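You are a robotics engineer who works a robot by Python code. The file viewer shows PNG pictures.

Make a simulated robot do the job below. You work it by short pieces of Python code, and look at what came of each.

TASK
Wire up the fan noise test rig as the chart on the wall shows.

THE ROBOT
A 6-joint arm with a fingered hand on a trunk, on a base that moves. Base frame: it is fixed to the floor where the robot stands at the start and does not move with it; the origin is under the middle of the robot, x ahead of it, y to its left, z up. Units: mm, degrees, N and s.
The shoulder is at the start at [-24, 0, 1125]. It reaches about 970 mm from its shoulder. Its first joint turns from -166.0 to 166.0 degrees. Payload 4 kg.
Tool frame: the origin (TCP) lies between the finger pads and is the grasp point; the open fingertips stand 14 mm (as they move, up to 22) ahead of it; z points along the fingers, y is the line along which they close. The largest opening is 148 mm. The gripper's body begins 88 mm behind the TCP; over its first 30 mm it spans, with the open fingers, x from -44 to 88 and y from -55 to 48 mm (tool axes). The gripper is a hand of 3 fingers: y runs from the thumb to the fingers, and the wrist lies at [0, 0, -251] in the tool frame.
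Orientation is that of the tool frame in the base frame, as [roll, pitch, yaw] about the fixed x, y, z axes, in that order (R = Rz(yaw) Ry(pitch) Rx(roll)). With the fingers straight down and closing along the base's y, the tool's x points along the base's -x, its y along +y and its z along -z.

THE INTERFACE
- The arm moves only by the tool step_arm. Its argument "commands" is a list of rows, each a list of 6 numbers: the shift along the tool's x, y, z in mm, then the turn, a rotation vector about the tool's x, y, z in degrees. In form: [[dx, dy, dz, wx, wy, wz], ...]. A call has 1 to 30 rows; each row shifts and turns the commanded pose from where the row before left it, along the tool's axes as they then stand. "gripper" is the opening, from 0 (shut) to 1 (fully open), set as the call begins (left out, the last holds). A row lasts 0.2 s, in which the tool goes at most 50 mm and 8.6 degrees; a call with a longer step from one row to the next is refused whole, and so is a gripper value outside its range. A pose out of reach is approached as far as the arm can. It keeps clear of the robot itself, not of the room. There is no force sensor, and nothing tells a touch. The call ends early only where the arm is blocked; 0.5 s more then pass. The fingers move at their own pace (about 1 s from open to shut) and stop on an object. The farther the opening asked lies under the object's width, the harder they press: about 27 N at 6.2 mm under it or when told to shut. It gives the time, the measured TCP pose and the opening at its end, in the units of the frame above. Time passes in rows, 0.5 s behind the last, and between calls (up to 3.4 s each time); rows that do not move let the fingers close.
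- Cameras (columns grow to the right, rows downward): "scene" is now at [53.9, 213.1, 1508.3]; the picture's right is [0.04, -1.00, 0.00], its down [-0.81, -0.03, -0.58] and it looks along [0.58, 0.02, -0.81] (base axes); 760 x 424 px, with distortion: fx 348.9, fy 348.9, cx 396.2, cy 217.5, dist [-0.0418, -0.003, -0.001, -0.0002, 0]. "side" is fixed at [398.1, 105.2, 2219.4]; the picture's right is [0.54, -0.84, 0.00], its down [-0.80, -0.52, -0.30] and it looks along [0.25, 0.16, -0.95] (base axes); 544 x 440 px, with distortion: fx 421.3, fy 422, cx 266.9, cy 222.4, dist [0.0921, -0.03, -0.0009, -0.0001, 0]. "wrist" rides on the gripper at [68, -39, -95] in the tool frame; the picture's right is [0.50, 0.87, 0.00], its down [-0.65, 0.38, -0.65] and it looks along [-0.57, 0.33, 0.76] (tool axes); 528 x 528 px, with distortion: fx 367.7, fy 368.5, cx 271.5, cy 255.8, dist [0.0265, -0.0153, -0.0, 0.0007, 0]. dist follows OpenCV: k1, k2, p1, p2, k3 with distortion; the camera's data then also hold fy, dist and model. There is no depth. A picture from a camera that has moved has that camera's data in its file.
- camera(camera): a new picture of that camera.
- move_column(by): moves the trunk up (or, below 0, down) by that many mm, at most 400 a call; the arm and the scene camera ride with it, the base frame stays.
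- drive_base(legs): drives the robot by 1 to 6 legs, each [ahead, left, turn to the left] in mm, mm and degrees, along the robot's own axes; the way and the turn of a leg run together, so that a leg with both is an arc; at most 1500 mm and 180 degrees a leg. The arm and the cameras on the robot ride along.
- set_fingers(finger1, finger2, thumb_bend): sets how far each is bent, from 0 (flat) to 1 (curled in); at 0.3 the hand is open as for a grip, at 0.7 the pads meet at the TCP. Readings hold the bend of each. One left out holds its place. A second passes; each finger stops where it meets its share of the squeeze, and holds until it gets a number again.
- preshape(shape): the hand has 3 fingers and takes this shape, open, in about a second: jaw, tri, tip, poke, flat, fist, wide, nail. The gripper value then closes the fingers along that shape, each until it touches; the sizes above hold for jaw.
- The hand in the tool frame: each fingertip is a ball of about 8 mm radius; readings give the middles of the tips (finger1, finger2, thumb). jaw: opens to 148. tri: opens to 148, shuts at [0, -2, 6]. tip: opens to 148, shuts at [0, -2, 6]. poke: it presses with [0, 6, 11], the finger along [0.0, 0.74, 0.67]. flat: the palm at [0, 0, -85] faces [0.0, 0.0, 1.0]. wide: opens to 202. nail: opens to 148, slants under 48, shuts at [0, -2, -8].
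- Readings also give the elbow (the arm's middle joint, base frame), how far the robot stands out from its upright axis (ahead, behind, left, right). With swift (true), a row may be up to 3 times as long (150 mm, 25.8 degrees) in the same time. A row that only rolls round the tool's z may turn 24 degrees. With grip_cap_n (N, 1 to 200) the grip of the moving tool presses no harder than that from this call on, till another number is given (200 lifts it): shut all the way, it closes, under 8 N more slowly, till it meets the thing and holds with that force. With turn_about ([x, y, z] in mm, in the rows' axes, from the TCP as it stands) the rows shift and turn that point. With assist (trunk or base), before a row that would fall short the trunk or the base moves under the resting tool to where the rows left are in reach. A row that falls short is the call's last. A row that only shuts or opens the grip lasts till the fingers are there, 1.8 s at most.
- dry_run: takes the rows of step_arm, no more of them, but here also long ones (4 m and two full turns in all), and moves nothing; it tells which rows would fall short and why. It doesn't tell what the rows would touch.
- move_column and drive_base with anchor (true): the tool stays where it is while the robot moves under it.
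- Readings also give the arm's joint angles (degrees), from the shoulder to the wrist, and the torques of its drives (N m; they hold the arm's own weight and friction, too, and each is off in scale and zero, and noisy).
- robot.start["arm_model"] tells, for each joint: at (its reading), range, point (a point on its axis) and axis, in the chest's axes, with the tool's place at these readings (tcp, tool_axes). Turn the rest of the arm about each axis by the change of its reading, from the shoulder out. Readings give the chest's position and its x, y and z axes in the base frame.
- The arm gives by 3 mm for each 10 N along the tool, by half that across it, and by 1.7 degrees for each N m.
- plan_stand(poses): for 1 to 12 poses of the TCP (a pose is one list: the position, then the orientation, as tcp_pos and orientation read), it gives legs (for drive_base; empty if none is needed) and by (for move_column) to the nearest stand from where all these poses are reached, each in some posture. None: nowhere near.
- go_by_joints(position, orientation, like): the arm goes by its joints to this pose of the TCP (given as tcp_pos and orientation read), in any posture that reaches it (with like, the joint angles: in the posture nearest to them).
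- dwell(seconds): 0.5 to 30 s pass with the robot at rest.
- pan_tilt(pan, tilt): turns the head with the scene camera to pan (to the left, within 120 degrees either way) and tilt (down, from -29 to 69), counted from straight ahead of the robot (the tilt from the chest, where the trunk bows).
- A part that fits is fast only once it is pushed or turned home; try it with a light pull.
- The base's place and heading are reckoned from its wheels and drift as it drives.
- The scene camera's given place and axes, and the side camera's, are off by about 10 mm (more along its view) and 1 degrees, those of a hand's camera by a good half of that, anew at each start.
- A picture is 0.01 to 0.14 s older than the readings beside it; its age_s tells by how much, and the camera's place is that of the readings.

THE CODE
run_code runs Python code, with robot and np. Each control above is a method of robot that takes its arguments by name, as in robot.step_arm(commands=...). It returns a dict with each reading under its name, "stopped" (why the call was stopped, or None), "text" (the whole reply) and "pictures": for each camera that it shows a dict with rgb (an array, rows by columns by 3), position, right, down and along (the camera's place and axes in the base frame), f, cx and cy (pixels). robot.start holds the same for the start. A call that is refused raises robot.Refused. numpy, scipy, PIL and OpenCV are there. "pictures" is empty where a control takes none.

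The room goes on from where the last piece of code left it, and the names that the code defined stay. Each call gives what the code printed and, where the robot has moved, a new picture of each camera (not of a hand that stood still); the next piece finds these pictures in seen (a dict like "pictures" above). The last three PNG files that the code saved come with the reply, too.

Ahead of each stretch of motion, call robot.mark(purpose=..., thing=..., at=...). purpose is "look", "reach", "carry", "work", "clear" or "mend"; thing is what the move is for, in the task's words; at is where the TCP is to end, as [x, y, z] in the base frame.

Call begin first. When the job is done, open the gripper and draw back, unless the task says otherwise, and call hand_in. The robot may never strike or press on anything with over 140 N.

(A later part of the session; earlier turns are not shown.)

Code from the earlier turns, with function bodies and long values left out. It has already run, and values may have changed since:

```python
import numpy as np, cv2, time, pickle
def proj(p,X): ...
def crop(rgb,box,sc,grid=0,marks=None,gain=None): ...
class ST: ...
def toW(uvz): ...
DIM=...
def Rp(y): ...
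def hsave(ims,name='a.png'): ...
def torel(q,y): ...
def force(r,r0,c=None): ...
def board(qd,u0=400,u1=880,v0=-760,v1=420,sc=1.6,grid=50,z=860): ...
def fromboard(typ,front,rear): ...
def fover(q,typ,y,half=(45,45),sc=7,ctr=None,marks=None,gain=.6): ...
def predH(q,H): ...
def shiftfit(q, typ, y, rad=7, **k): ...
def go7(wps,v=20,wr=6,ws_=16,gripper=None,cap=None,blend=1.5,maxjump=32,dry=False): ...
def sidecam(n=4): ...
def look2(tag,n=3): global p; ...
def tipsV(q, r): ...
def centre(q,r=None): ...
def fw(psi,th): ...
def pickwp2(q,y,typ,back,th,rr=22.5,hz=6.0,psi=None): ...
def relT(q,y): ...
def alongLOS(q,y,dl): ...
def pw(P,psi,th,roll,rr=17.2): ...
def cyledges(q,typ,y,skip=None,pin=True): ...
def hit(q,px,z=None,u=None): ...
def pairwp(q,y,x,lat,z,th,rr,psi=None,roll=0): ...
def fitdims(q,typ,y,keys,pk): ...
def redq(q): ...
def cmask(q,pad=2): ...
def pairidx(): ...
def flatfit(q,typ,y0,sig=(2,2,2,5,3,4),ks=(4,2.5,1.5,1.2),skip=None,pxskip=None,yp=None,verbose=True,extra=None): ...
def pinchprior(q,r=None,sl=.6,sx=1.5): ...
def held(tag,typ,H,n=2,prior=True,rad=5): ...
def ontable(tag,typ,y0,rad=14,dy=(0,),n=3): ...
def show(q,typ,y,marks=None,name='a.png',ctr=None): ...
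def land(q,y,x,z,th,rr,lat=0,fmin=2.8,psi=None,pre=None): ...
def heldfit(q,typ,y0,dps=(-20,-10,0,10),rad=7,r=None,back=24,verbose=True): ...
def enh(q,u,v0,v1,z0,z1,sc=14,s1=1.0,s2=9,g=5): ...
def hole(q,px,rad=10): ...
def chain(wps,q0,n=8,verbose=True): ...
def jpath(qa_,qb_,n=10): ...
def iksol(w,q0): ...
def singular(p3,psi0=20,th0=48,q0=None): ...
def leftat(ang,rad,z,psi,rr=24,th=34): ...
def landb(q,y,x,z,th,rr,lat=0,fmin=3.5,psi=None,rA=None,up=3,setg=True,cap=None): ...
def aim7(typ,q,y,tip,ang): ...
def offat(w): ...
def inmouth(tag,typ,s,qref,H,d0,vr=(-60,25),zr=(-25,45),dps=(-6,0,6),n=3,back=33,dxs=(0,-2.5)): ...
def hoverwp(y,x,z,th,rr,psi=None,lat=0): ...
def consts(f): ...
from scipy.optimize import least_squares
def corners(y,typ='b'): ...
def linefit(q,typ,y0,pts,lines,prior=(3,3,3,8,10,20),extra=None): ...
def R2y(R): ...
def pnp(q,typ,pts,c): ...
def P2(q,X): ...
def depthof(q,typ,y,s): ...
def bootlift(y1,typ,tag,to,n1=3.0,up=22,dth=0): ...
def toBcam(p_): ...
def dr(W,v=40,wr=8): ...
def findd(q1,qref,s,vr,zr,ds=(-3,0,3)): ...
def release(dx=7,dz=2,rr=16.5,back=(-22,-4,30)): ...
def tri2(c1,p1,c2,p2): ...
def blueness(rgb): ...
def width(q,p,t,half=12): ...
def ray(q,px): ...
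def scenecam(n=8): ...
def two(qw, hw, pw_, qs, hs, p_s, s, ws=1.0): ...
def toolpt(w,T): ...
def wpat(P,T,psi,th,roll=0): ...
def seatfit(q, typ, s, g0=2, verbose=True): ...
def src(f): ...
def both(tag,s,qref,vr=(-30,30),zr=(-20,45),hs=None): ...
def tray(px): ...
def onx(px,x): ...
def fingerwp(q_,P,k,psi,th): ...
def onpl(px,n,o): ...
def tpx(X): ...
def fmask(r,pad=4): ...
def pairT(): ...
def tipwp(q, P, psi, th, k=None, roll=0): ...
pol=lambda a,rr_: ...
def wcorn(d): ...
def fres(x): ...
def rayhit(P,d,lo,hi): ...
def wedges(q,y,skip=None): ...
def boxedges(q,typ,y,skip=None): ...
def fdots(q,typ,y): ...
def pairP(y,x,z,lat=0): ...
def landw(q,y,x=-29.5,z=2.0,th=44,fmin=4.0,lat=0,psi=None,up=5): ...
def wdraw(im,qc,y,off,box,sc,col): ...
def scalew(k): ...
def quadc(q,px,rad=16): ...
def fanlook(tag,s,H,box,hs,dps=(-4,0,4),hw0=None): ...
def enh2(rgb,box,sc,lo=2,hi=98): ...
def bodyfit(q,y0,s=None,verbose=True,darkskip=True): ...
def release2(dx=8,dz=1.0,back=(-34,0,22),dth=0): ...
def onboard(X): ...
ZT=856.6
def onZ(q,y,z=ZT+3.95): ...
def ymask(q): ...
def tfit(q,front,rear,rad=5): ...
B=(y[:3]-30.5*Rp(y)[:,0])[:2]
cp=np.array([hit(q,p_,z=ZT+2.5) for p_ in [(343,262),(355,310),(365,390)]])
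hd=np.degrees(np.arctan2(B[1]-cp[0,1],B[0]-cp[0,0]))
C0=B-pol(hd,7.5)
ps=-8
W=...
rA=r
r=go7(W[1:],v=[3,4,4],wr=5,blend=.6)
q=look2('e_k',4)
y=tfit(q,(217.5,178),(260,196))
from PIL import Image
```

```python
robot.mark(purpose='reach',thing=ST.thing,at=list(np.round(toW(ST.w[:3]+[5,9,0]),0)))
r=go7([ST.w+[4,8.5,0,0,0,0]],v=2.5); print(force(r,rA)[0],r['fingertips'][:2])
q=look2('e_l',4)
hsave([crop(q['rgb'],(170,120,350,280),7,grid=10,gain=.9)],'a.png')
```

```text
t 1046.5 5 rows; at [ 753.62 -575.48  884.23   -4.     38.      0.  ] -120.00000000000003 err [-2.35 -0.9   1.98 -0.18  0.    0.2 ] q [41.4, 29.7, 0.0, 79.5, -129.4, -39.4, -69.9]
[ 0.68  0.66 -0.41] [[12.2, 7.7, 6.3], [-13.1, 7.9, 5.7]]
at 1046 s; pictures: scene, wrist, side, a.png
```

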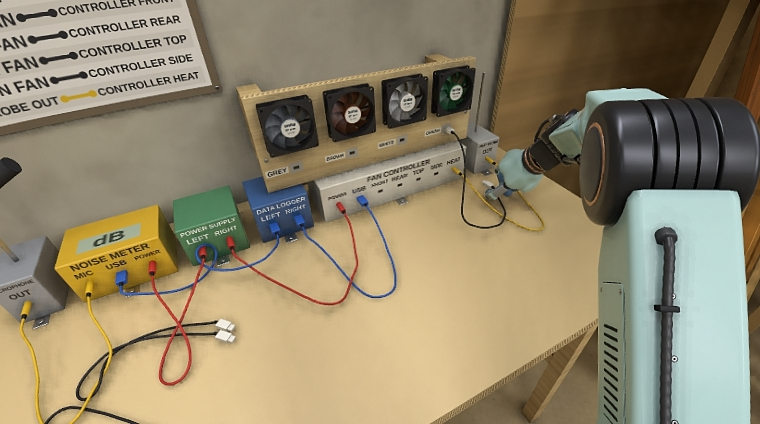

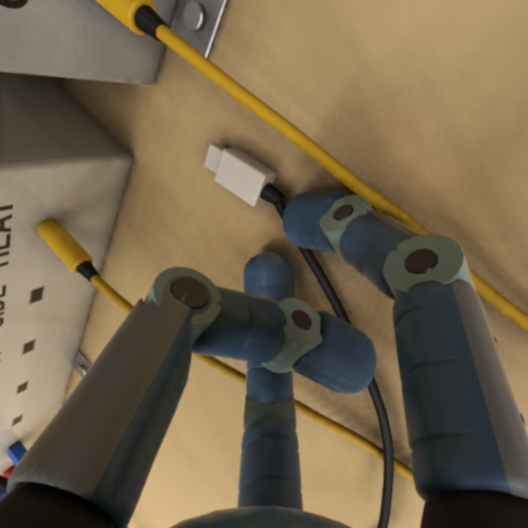

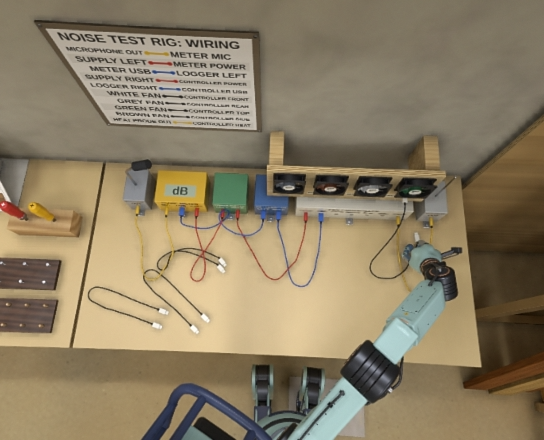

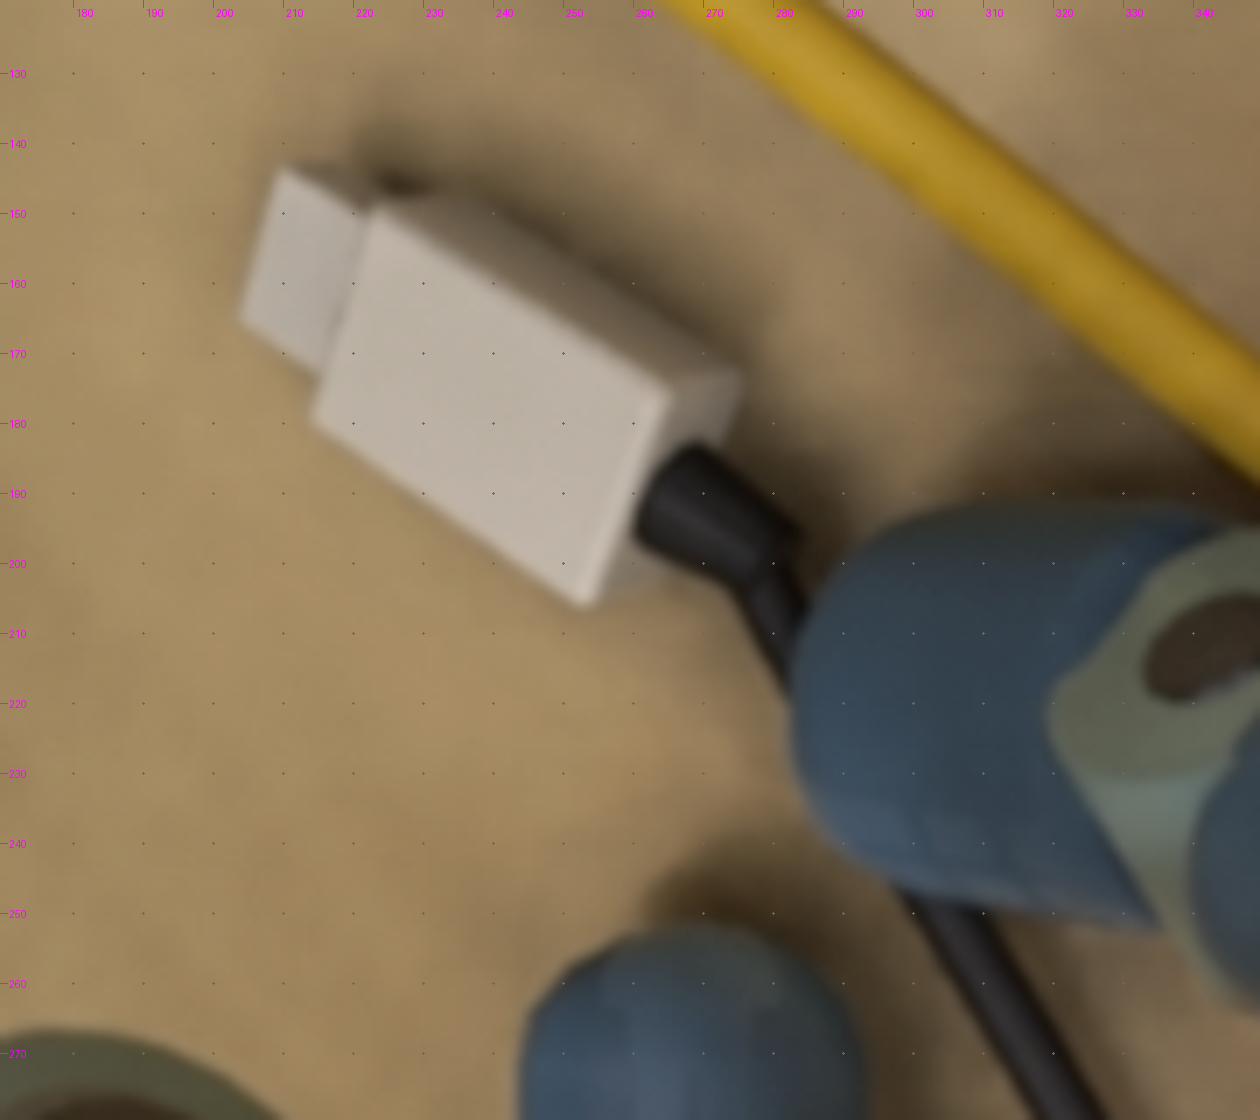

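```python
y=tfit(q,(218.5,164),(259,191)); print(y); relT(q,y); print(tipsV(q,ST.r))
for px in [(279,200),(282,210),(305,252),(318,277)]:
    P=hit(q,px,z=ZT+(3.9 if px==(279,200) else 1.9)); print(px,np.round(P,1),np.round((P-y[:3])@Rp(y),1))
```

```text
flat [ 800.92 -582.75  860.44    7.43   -0.6     0.11] +- [0.29 0.25 0.45 0.34 0.64 0.52] n 91 med 0.19
[ 800.86 -582.81  860.55    7.43   -0.6     0.11]
tips in plug frame [[-43.9, 0.3, 4.4], [-39.3, 25.1, 4.9], [-84.1, 20.7, 26.4]]
[[ 757.34 -588.23  865.44]
 [ 758.66 -562.96  865.88]
 [ 715.06 -573.19  887.9 ]]
(279, 200) [ 771.3 -586.3  860.5] [-29.8   0.4  -0.4]
(282, 210) [ 768.7 -582.7  858.5] [-31.8   4.3  -2.4]
(305, 252) [ 751.1 -574.9  858.5] [-48.3  14.3  -2.6]
(318, 277) [ 740.8 -570.1  858.5] [-57.9  20.4  -2.7]
at 1046 s; pictures: none, as the robot has not moved
```

```python
wa=tipwp(q,pairP(y,-36.5,4.4,-6.8),-1,41,k=0); wb=tipwp(q,pairP(y,-29.0,4.0,-11.0),3,44,k=0); print(wa,wb,ST.w)
robot.mark(purpose='reach',thing=ST.thing,at=list(np.round(toW(wb[:3]),0)))
r=go7([wa,wb],v=3,wr=3); print(force(r,rA)[0],r['fingertips'][:2])
q=look2('e_m',4)
hsave([crop(q['rgb'],(170,120,350,280),7,grid=10,gain=.9)],'a.png')
```

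```text
[ 760.07 -581.9   883.28   -1.     41.      0.  ] [ 766.12 -585.81  882.37    3.     44.      0.  ] [ 753.62 -575.48  884.23   -4.     38.      0.  ]
t 1048.3 7 rows; at [ 766.12 -585.81  882.37    3.     44.      0.  ] -120.00000000000003 err [-2.98  0.28  2.28  0.22  0.1   0.  ] q [43.9, 33.4, 0.0, 76.5, -118.0, -44.4, -85.8]
[ 0.58  1.35 -3.15] [[12.6, 8.1, 6.3], [-14.2, 8.5, 6.0]]
at 1048 s; pictures: scene, wrist, side, a.png
```

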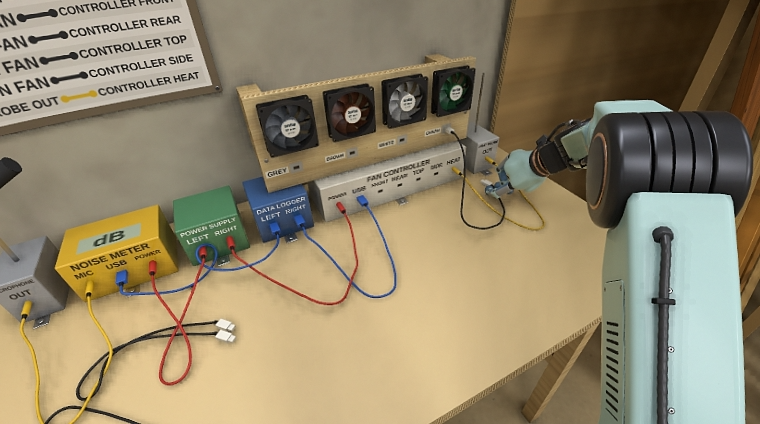

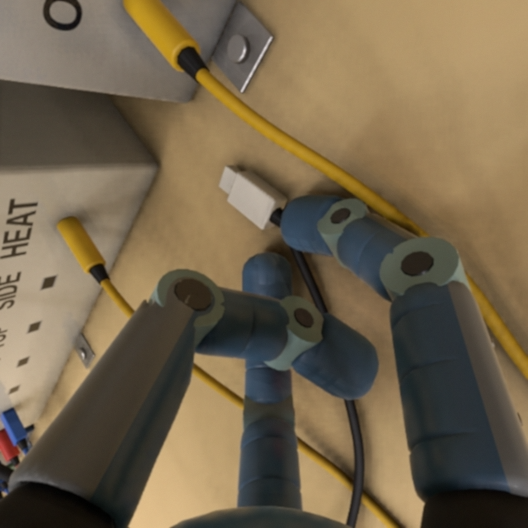

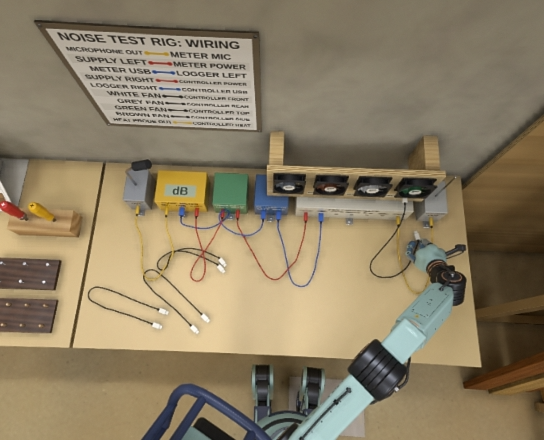

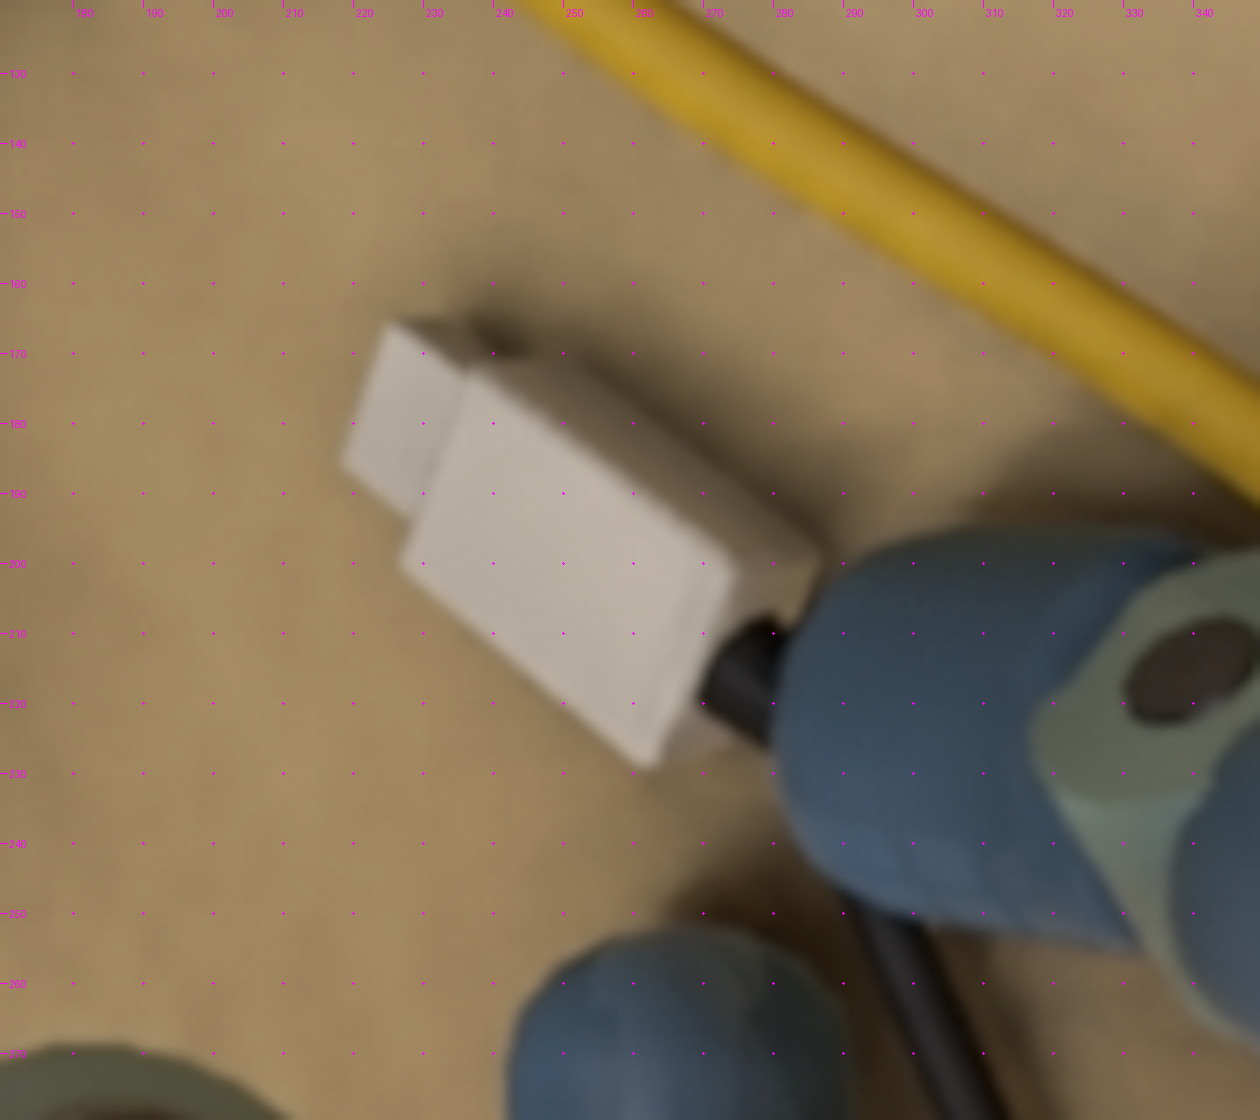

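```python
y=shiftfit(q,'w',y,rad=6,sig=(3,3,3,6,.7,1),pxskip=cmask(q)); relT(q,y); print(tipsV(q,ST.r))
for px in [(296,252),(309,279),(322,305)]:
    P=hit(q,px,z=y[2]-2); print(px,np.round(P,1),np.round((P-y[:3])@Rp(y),1))
hsave([fover(q,'w',y,half=(70,60),sc=7,ctr=np.array([270,215]),gain=.9)],'a.png')
```

```text
flat [ 800.65 -585.57  861.59   10.68   -1.56   -0.84] +- [0.32 0.37 0.58 0.6  0.96 0.66] n 70 med 0.30
tips in plug frame [[-28.6, -7.8, 2.0], [-25.6, 18.8, 2.4], [-73.6, 10.4, 20.8]]
[[ 774.1  -598.49  864.49]
 [ 772.1  -571.76  864.43]
 [ 726.89 -588.62  884.25]]
(296, 252) [ 769.4 -583.7  859.6] [-30.3   7.7  -2.7]
(309, 279) [ 757.9 -580.4  859.6] [-41.   13.1  -2.9]
(322, 305) [ 746.8 -577.4  859.6] [-51.3  18.1  -3.1]
at 1048 s; pictures: a.png
```

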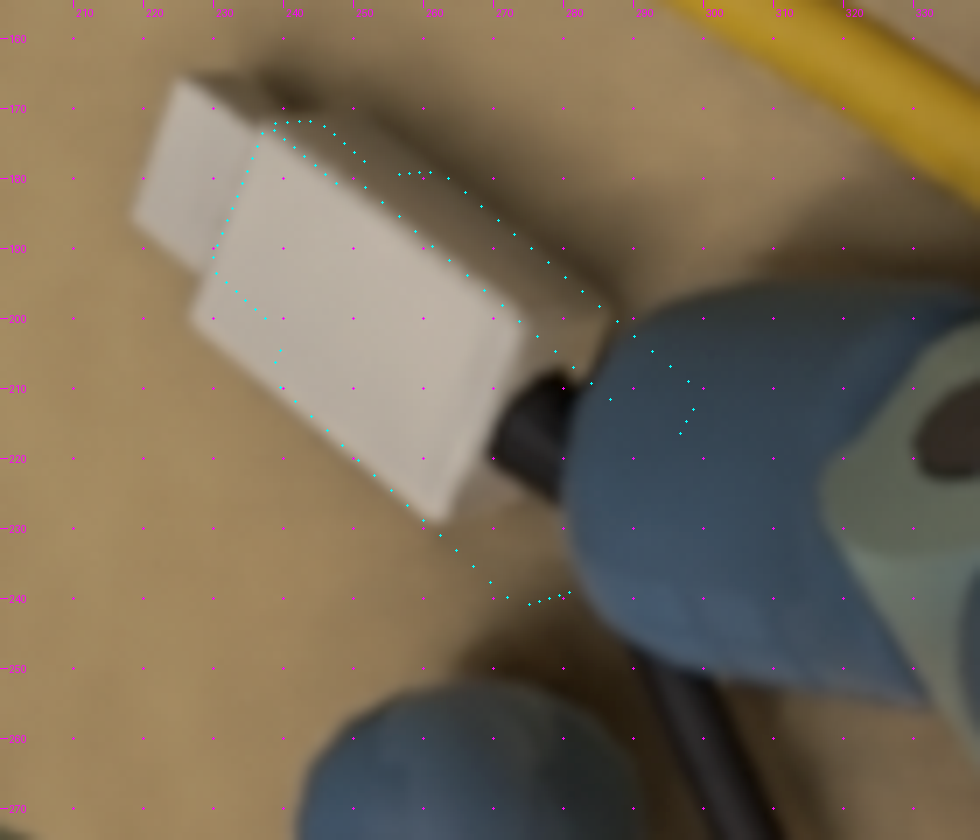

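```python
def tfit0(q,front,rear,rad=3,z=None,verbose=True):
    z=ZT+7.9 if z is None else z
    a_=hit(q,front,z=z); b_=hit(q,rear,z=z); y0=np.r_[a_[:2],z-3.95,np.degrees(np.arctan2(*(a_-b_)[[1,0]])),0,0]
    return shiftfit(q,'w',y0,rad=rad,sig=(3,3,3,6,.7,1),pxskip=cmask(q),verbose=verbose)
y=tfit0(q,(231.5,186.5),(268,215)); relT(q,y)
for px in [(296,252),(309,279),(322,305)]:
    P=hit(q,px,z=y[2]-2); print(px,np.round(P,1),np.round((P-y[:3])@Rp(y),1))
hsave([fover(q,'w',y,half=(70,60),sc=7,ctr=np.array([270,215]),gain=.9)],'a.png')
```

```text
flat [ 807.81 -583.16  861.17   13.63   -0.79   -0.21] +- [0.29 0.32 0.47 0.38 0.65 0.52] n 89 med 0.19
tips in plug frame [[-36.4, -7.0, 2.8], [-32.1, 19.5, 2.9], [-80.2, 13.7, 22.0]]
(296, 252) [ 769.5 -583.4  859.2] [-37.3   8.8  -2.5]
(309, 279) [ 758.  -580.1  859.2] [-47.7  14.8  -2.6]
(322, 305) [ 746.9 -577.1  859.2] [-57.7  20.3  -2.7]
at 1048 s; pictures: a.png
```

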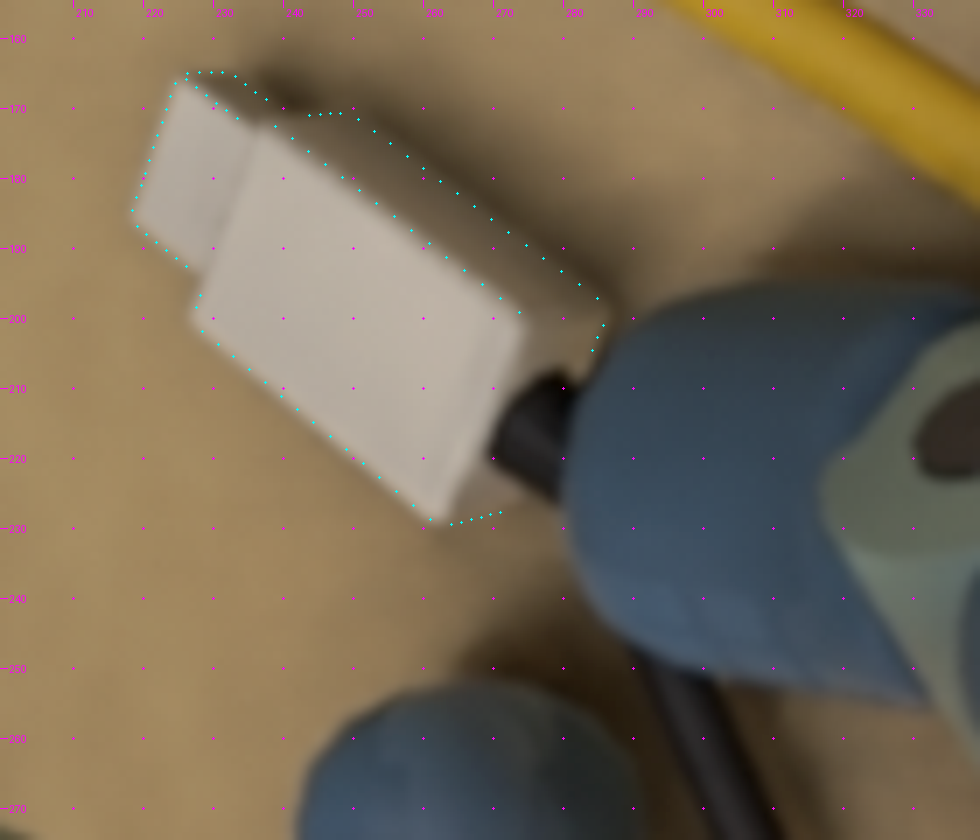

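```python
wa=tipwp(q,pairP(y,-32.0,4.0,2.6),7,44); wb=tipwp(q,pairP(y,-28.2,3.2,1.0),10,44); print(wa,wb,ST.w)
robot.mark(purpose='reach',thing=ST.thing,at=list(np.round(toW(wb[:3]),0)))
r=go7([wa,wb],v=2.5,wr=3); print(force(r,rA)[0],r['fingertips'][:2])
q=look2('e_n',4)
hsave([crop(q['rgb'],(190,140,350,280),7,grid=10,gain=.9)],'a.png')
```

```text
[ 769.23 -589.54  883.08    7.     44.      0.  ] [ 773.41 -590.7   882.28   10.     44.      0.  ] [ 766.12 -585.81  882.37    3.     44.      0.  ]
t 1049.7 5 rows; at [ 773.41 -590.7   882.28   10.     44.      0.  ] -120.00000000000003 err [-2.05  0.23  1.65  0.02  0.3   0.1 ] q [45.0, 37.5, 0.0, 69.3, -119.6, -51.6, -88.2]
[ 2.23  0.98 -3.03] [[10.4, 8.0, 5.5], [-14.9, 7.9, 6.1]]
at 1050 s; pictures: scene, wrist, side, a.png
```

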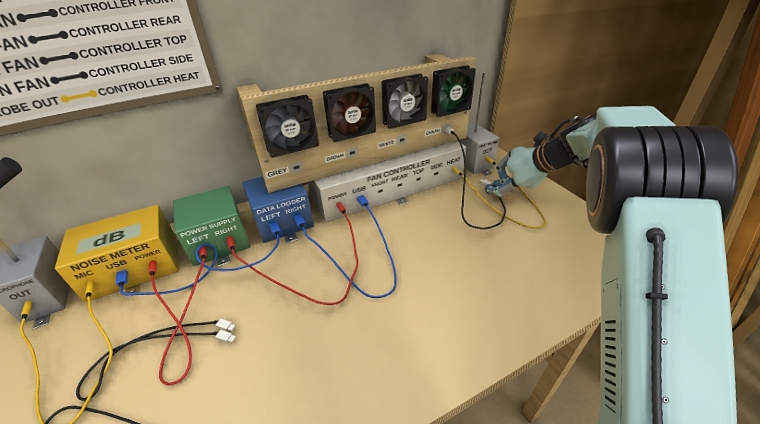

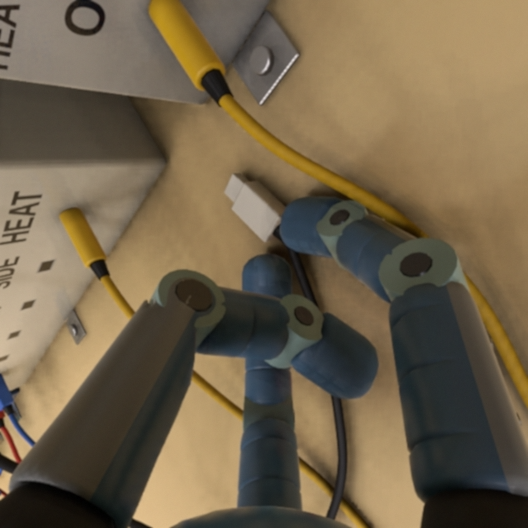

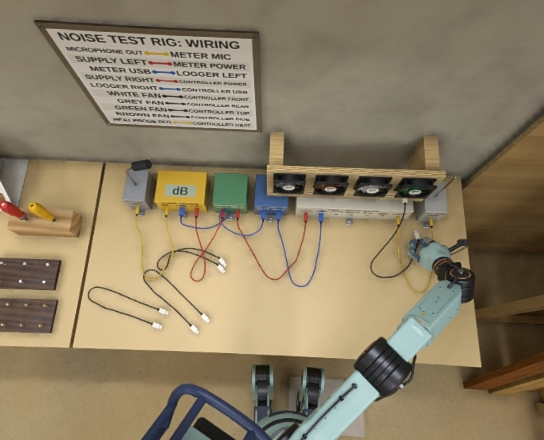

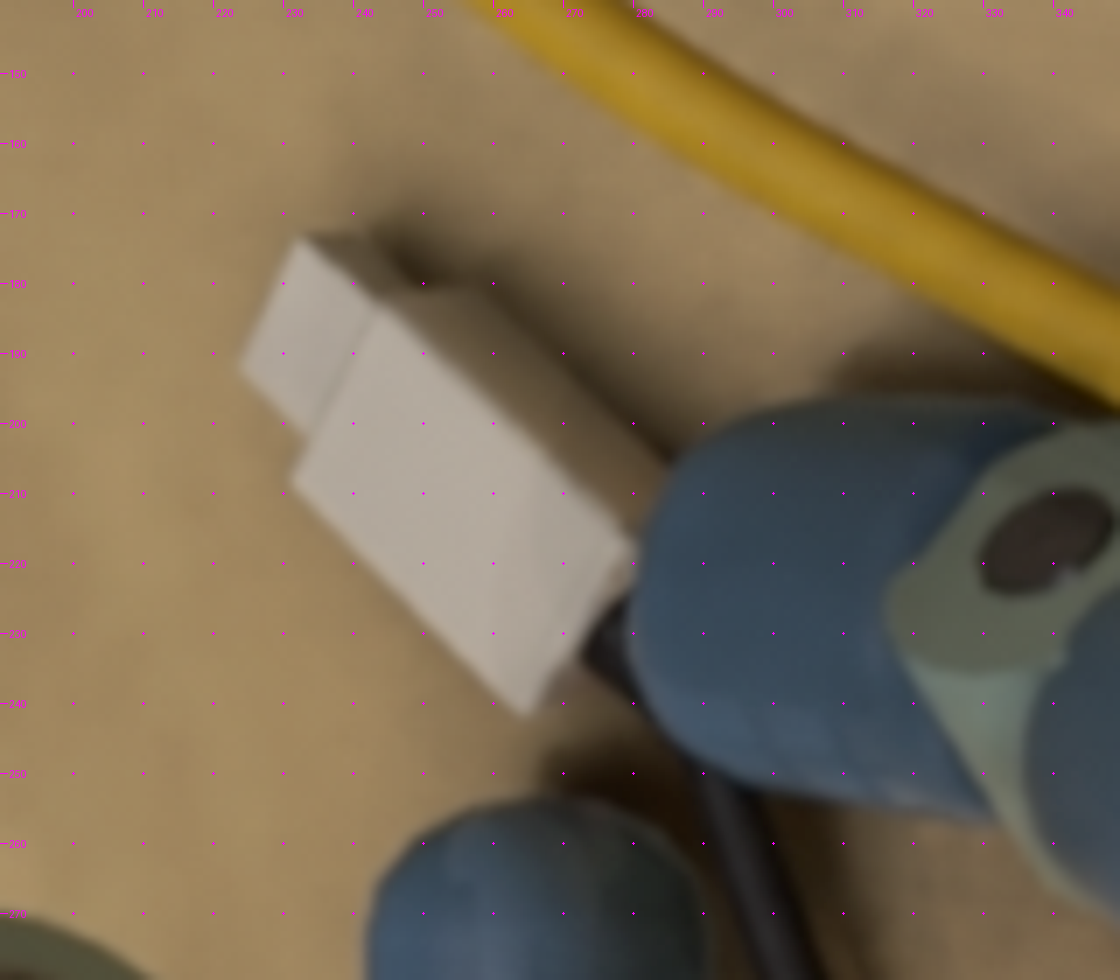

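```python
y=tfit0(q,(237.5,196),(272.5,230)); relT(q,y)
for px in [(293,254),(303,279),(315,305)]:
    P=hit(q,px,z=y[2]-2); print(px,np.round(P,1),np.round((P-y[:3])@Rp(y),1))
hsave([fover(q,'w',y,half=(70,60),sc=7,ctr=np.array([270,215]),gain=.9)],'a.png')
```

```text
flat [ 808.52 -585.44  862.93   13.75    0.08   -1.81] +- [0.23 0.34 0.44 0.43 0.58 0.57] n 84 med 0.12
tips in plug frame [[-29.4, -8.6, 1.4], [-27.3, 16.7, 1.9], [-74.8, 4.1, 20.9]]
(293, 254) [ 776.3 -588.5  860.9] [-32.1   4.8  -1.8]
(303, 279) [ 765.9 -585.9  860.9] [-41.5   9.7  -1.6]
(315, 305) [ 754.8 -583.9  860.9] [-51.8  14.3  -1.5]
at 1050 s; pictures: a.png
```

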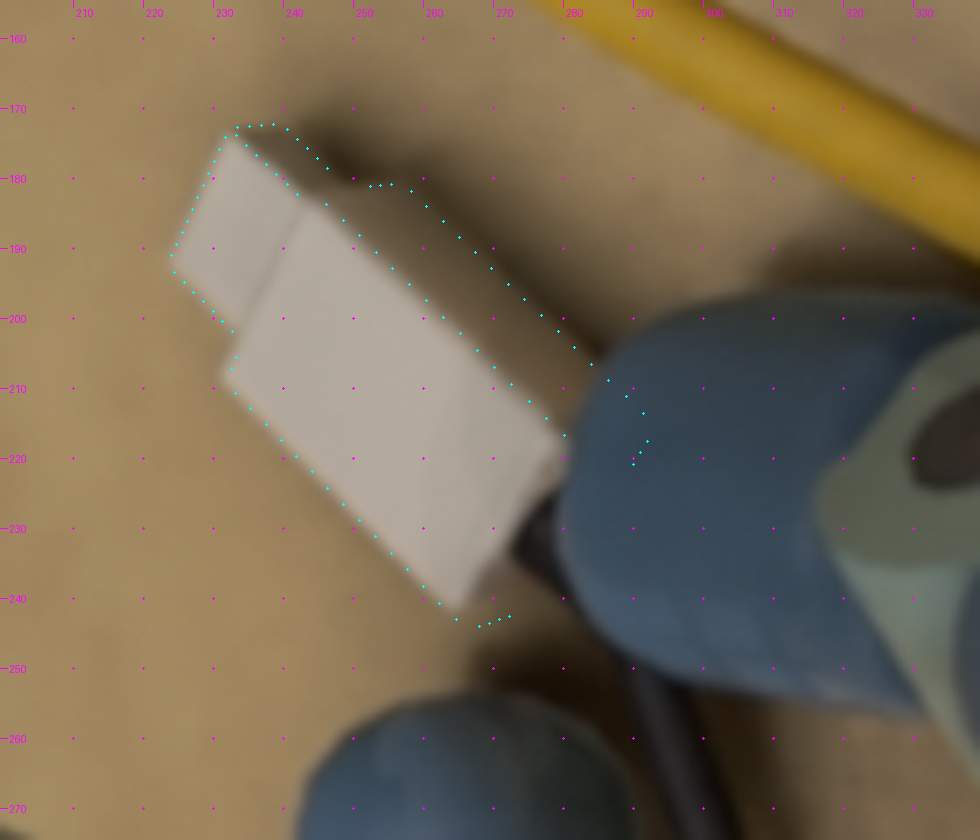

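```python
r=go7([ST.w+[-0.4,-0.8,-1.4,0,0,0]],v=4); print(force(r,rA)[0],r['fingertips'][:2])
q=look2('e_o',3); y1=shiftfit(q,'w',y,rad=3,sig=(3,3,3,6,.7,1),pxskip=cmask(q)); relT(q,y1); H=torel(q,y1)
r=bootlift(y1,'w','e',(815,-417,920),up=22)
q=look2('e_p',4); y=heldfit(q,'w',predH(q,H),dps=(-20,-10,0,10),rad=7,back=27)
hsave([fover(q,'w',y,half=(70,60),sc=7,ctr=np.array([270,215]),gain=.9)],'a.png')
```

```text
t 1050.6 2 rows; at [ 773.01 -591.5   880.88   10.     44.      0.  ] -120.00000000000003 err [-2.01 -0.16  1.65  0.12  0.3   0.1 ] q [44.9, 37.7, 0.0, 69.1, -119.5, -51.6, -88.3]
[-0.04  0.45 -0.91] [[15.3, 5.7, 4.2], [-10.8, 6.7, 4.1]]
flat [ 806.9  -585.61  865.01   21.57    1.81   -2.9 ] +- [0.24 0.37 0.47 0.54 0.95 0.56] n 82 med 0.13
tips in plug frame [[-29.1, -8.9, 1.0], [-24.7, 16.8, 1.6], [-71.5, 14.3, 20.0]]
[[6.2, 2.6, 2.6], [-7.1, 1.1, 2.5], [0.1, 27.8, -40.3]]
t 1053.0 5 rows; at [ 773.01 -591.5   883.88   10.     44.      0.  ] -120.00000000000003 err [-2.91 -0.31 -0.84  0.02  0.2   0.1 ] q [44.9, 37.6, 0.0, 69.1, -119.7, -51.6, -88.1]
[[6.2, 2.6, 2.6], [-6.6, 0.7, 1.0], [0.5, 26.7, -41.2]]
t 1054.3 5 rows; at [ 773.01 -591.5   888.88   10.     44.      0.  ] -120.00000000000003 err [-3.18 -0.38  1.26  0.12  0.2   0.  ] q [45.0, 37.3, 0.0, 68.6, -120.3, -52.1, -87.3]
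[[6.2, 2.6, 2.6], [-6.6, 0.7, 1.0], [0.5, 26.7, -41.2]]
t 1055.6 5 rows; at [ 773.01 -591.5   902.88   10.     44.      0.  ] -120.00000000000003 err [-2.92  0.05  0.66  0.02  0.2   0.1 ] q [45.2, 36.5, 0.0, 67.7, -121.3, -53.1, -85.7]
[[6.2, 2.6, 2.6], [-6.6, 0.7, 1.0], [0.5, 26.7, -41.2]]
flat [ 806.28 -588.    883.57    0.76   15.18    2.08] +- [0.53 0.76 0.99 1.52 2.28 1.15] n 46 med 0.31
score 24.7 [[-20.5, -8.3, 10.9], [-21.6, 4.5, 13.4], [-63.1, -9.4, 37.7]] th_eff 28.8
at 1056 s; pictures: scene, wrist, side, a.png
```

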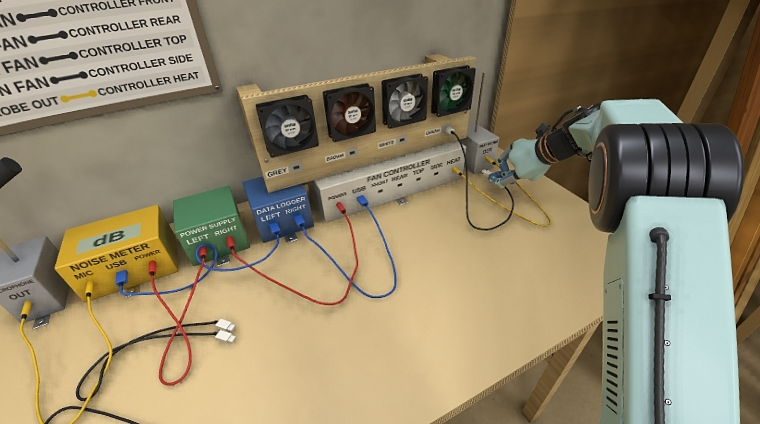

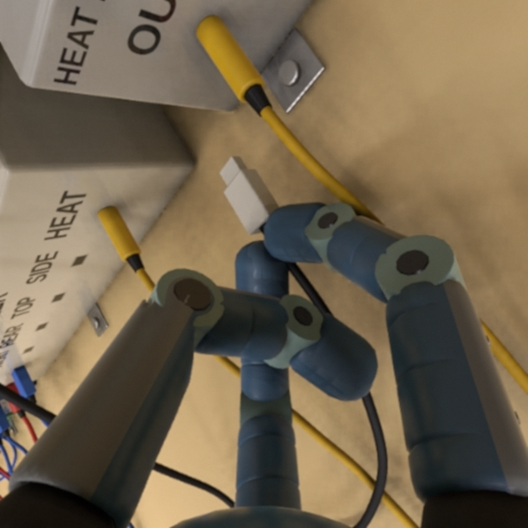

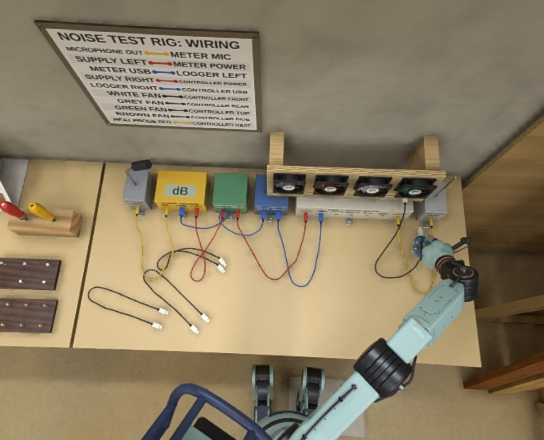

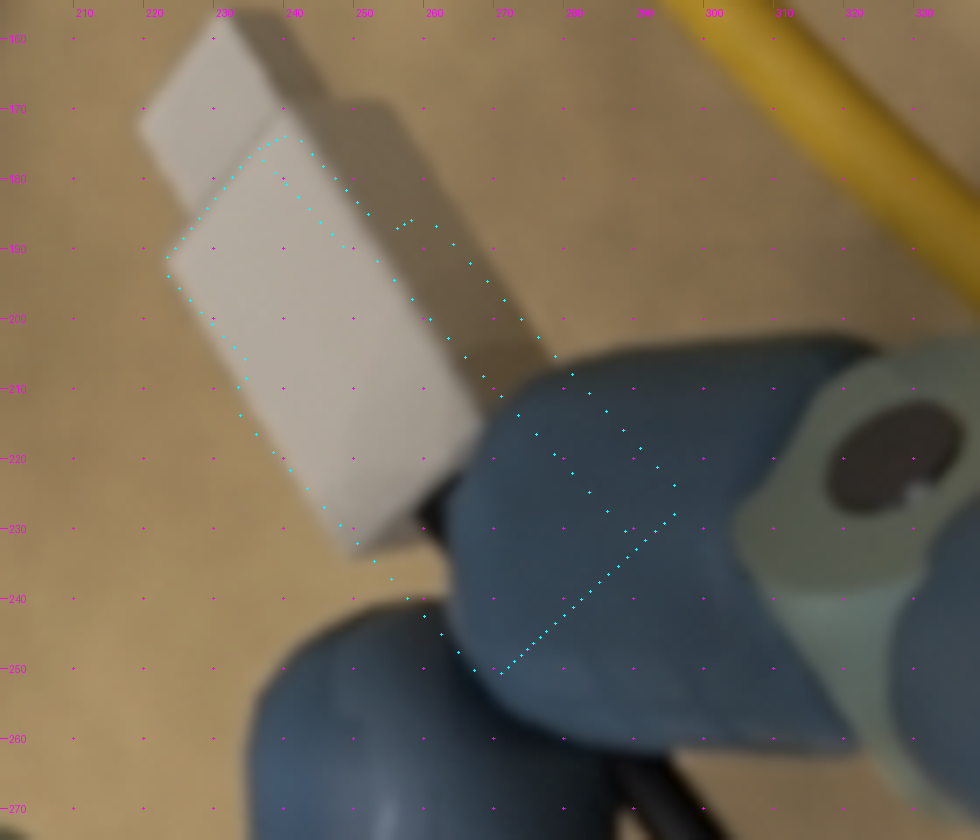

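```python
def cornerfit(q,pts,y0,rad=2):
    # pts: dict name->pixel; FR,FL,RL,RR top-face corners of the body, TR,TL top corners of the tip
    D=DIM['w']; X={'FR':[0,-D['W']/2,D['H']/2],'FL':[0,D['W']/2,D['H']/2],'RL':[-D['L'],D['W']/2,D['H']/2],'RR':[-D['L'],-D['W']/2,D['H']/2],'TR':[D['Lp'],-D['Wp']/2,D['Hp']/2],'TL':[D['Lp'],D['Wp']/2,D['Hp']/2],'FRb':[0,-D['W']/2,-D['H']/2],'TRb':[D['Lp'],-D['Wp']/2,-D['Hp']/2]}
    A=np.array([X[k] for k in pts]); U=np.array(list(pts.values()),float)
    o=least_squares(lambda y:np.r_[(proj(q,A@Rp(y).T+y[:3])-U).ravel(),(y[3:]-y0[3:])/30],y0); print(np.round(o.x,1),np.round(o.fun,1))
    return o.x
y=cornerfit(q,dict(FR=(240,171),FL=(223,191.5),RL=(250,234),RR=(268.5,217),TR=(231,156),TL=(219,173),FRb=(255,169),TRb=(239,156.5)),y)
y=flatfit(q,'w',y,sig=(4,4,4,8,10,6),ks=(1.5,1.2),pxskip=cmask(q)); relT(q,y)
y=heldfit(q,'w',y,dps=(-4,0,4),rad=2,back=27)
hsave([fover(q,'w',y,half=(70,70),sc=7,ctr=np.array([270,215]),gain=.9)],'a.png')
```

```text
[ 817.4 -585.2  877.1   -2.3    0.2   -4.5] [ 0.6 -0.4  0.7 -0.2 -0.3  0.9  0.2 -0.3 -0.   1.   0.3 -0.6 -1.2 -0.1 -0.2 -0.2 -0.1 -0.5 -0.2]
flat [ 814.65 -589.29  882.64    1.46   -5.24   -2.52] +- [0.33 0.43 0.58 0.82 1.04 0.53] n 85 med 0.19
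tips in plug frame [[-31.4, -7.0, 2.7], [-33.2, 5.5, 5.6], [-80.6, -9.0, 12.8]]
flat [ 813.95 -590.34  884.04    3.01   -6.92   -2.18] +- [0.3  0.39 0.53 0.72 0.91 0.51] n 84 med 0.18
score 36.8 [[-30.7, -5.1, 0.6], [-32.3, 7.6, 3.3], [-80.3, -5.6, 9.2]] th_eff 50.9
at 1056 s; pictures: a.png
```

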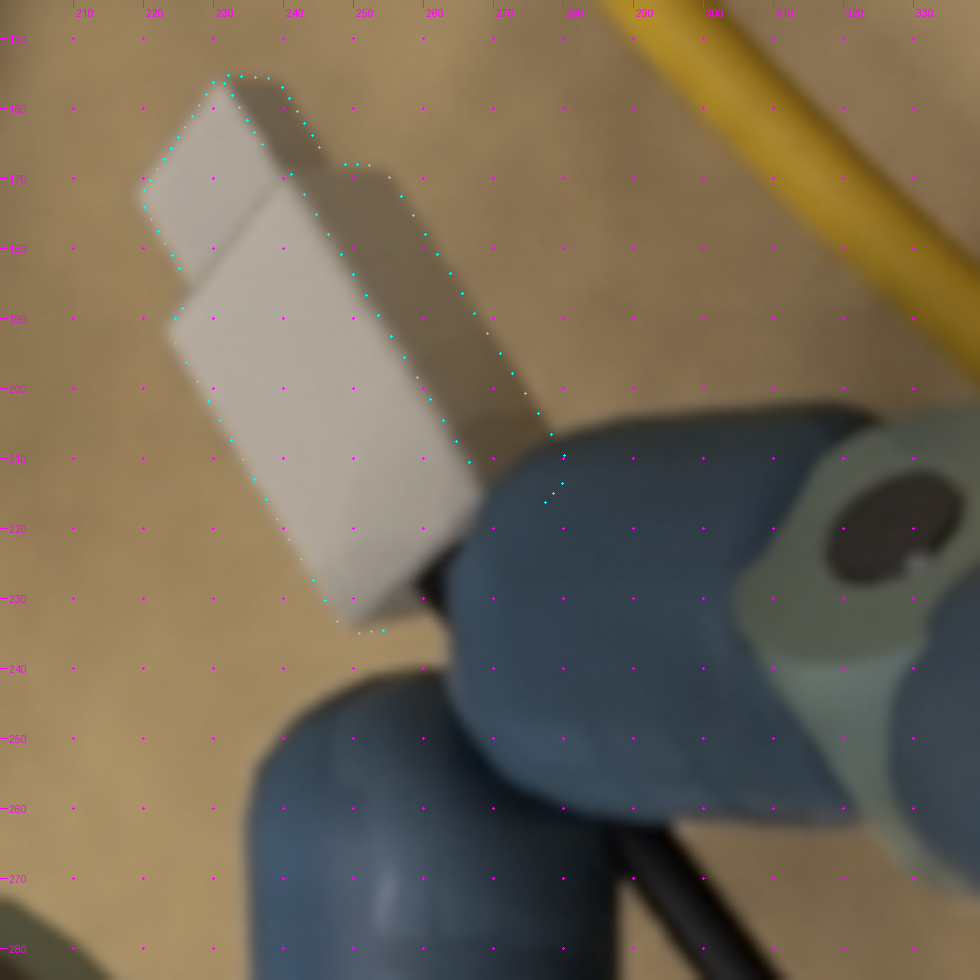

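```python
H=torel(q,y); yE=y.copy()
qs=scenecam(6); qd=sidecam(6)
hsave([crop(qs['rgb'],(400,110,560,250),6,grid=10,gain=1.0),crop(qd['rgb'],(340,180,470,310),6,grid=10,gain=1.0)],'a.png')
```

```text
at 1056 s; pictures: a.png
```

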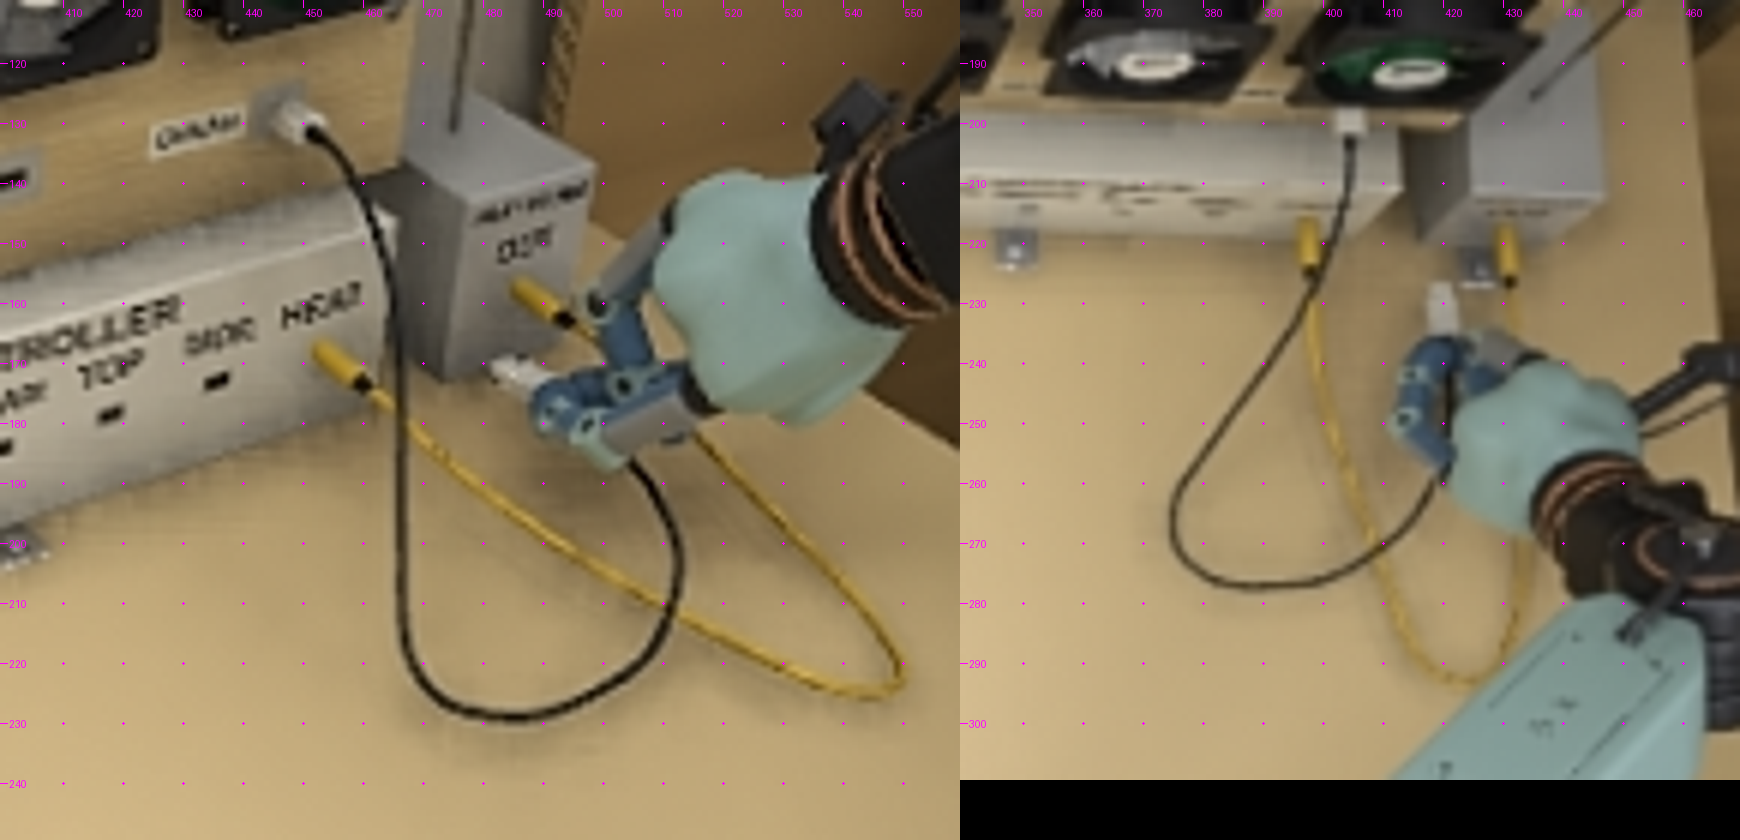

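```python
sT=np.array([853.5,-417,895.0])
W=[[735,-585,945,9,45,0],[695,-545,990,8,46,0],[685,-490,1000,8,47,0]]
robot.mark(purpose='carry',thing=ST.thing,at=list(np.round(toW(np.array([800,-419,912.])),0)))
go7(W+[[690,-430,980,8,48,0],[740,-415,925,8,49,0]],v=10,dry=True)
r=go7(W,v=9,wr=3)
q=look2('e_q',3); y=heldfit(q,'w',predH(q,H),dps=(-10,0,10),rad=5,back=30)
hsave([fover(q,'w',y,half=(70,70),sc=6,ctr=np.array([270,215]),gain=.9)],'a.png')
```

```text
dry 34 0.0 1.8 [[45, 36, 68, -122, -53, -85], [47, 31, 74, -120, -54, -87], [48, 25, 80, -119, -54, -88], [49, 19, 87, -118, -54, -89], [48, 13, 94, -117, -52, -90], [45, 9, 100, -114, -49, -91], [41, 6, 106, -111, -44, -94], [37, 8, 107, -106, -40, -97], [34, 12, 105, -102, -37, -101]] [  33.   13.    0.  105. -101.  -36. -102.]
t 1060.5 22 rows; at [ 685. -490. 1000.    8.   47.    0.] -120.00000000000003 err [-2.65  0.49  0.86  0.12  0.   -0.1 ] q [46.5, 9.6, 0.0, 97.8, -115.5, -51.0, -90.8]
flat [ 726.91 -489.32  985.46    1.69   -4.56   -2.47] +- [0.32 0.37 0.49 0.7  0.88 0.5 ] n 82 med 0.14
score 39.2 [[-31.2, -6.4, -0.2], [-32.3, 8.1, 2.5], [-80.4, -4.6, 7.9]] th_eff 51.6
at 1060 s; pictures: scene, wrist, side, a.png
```

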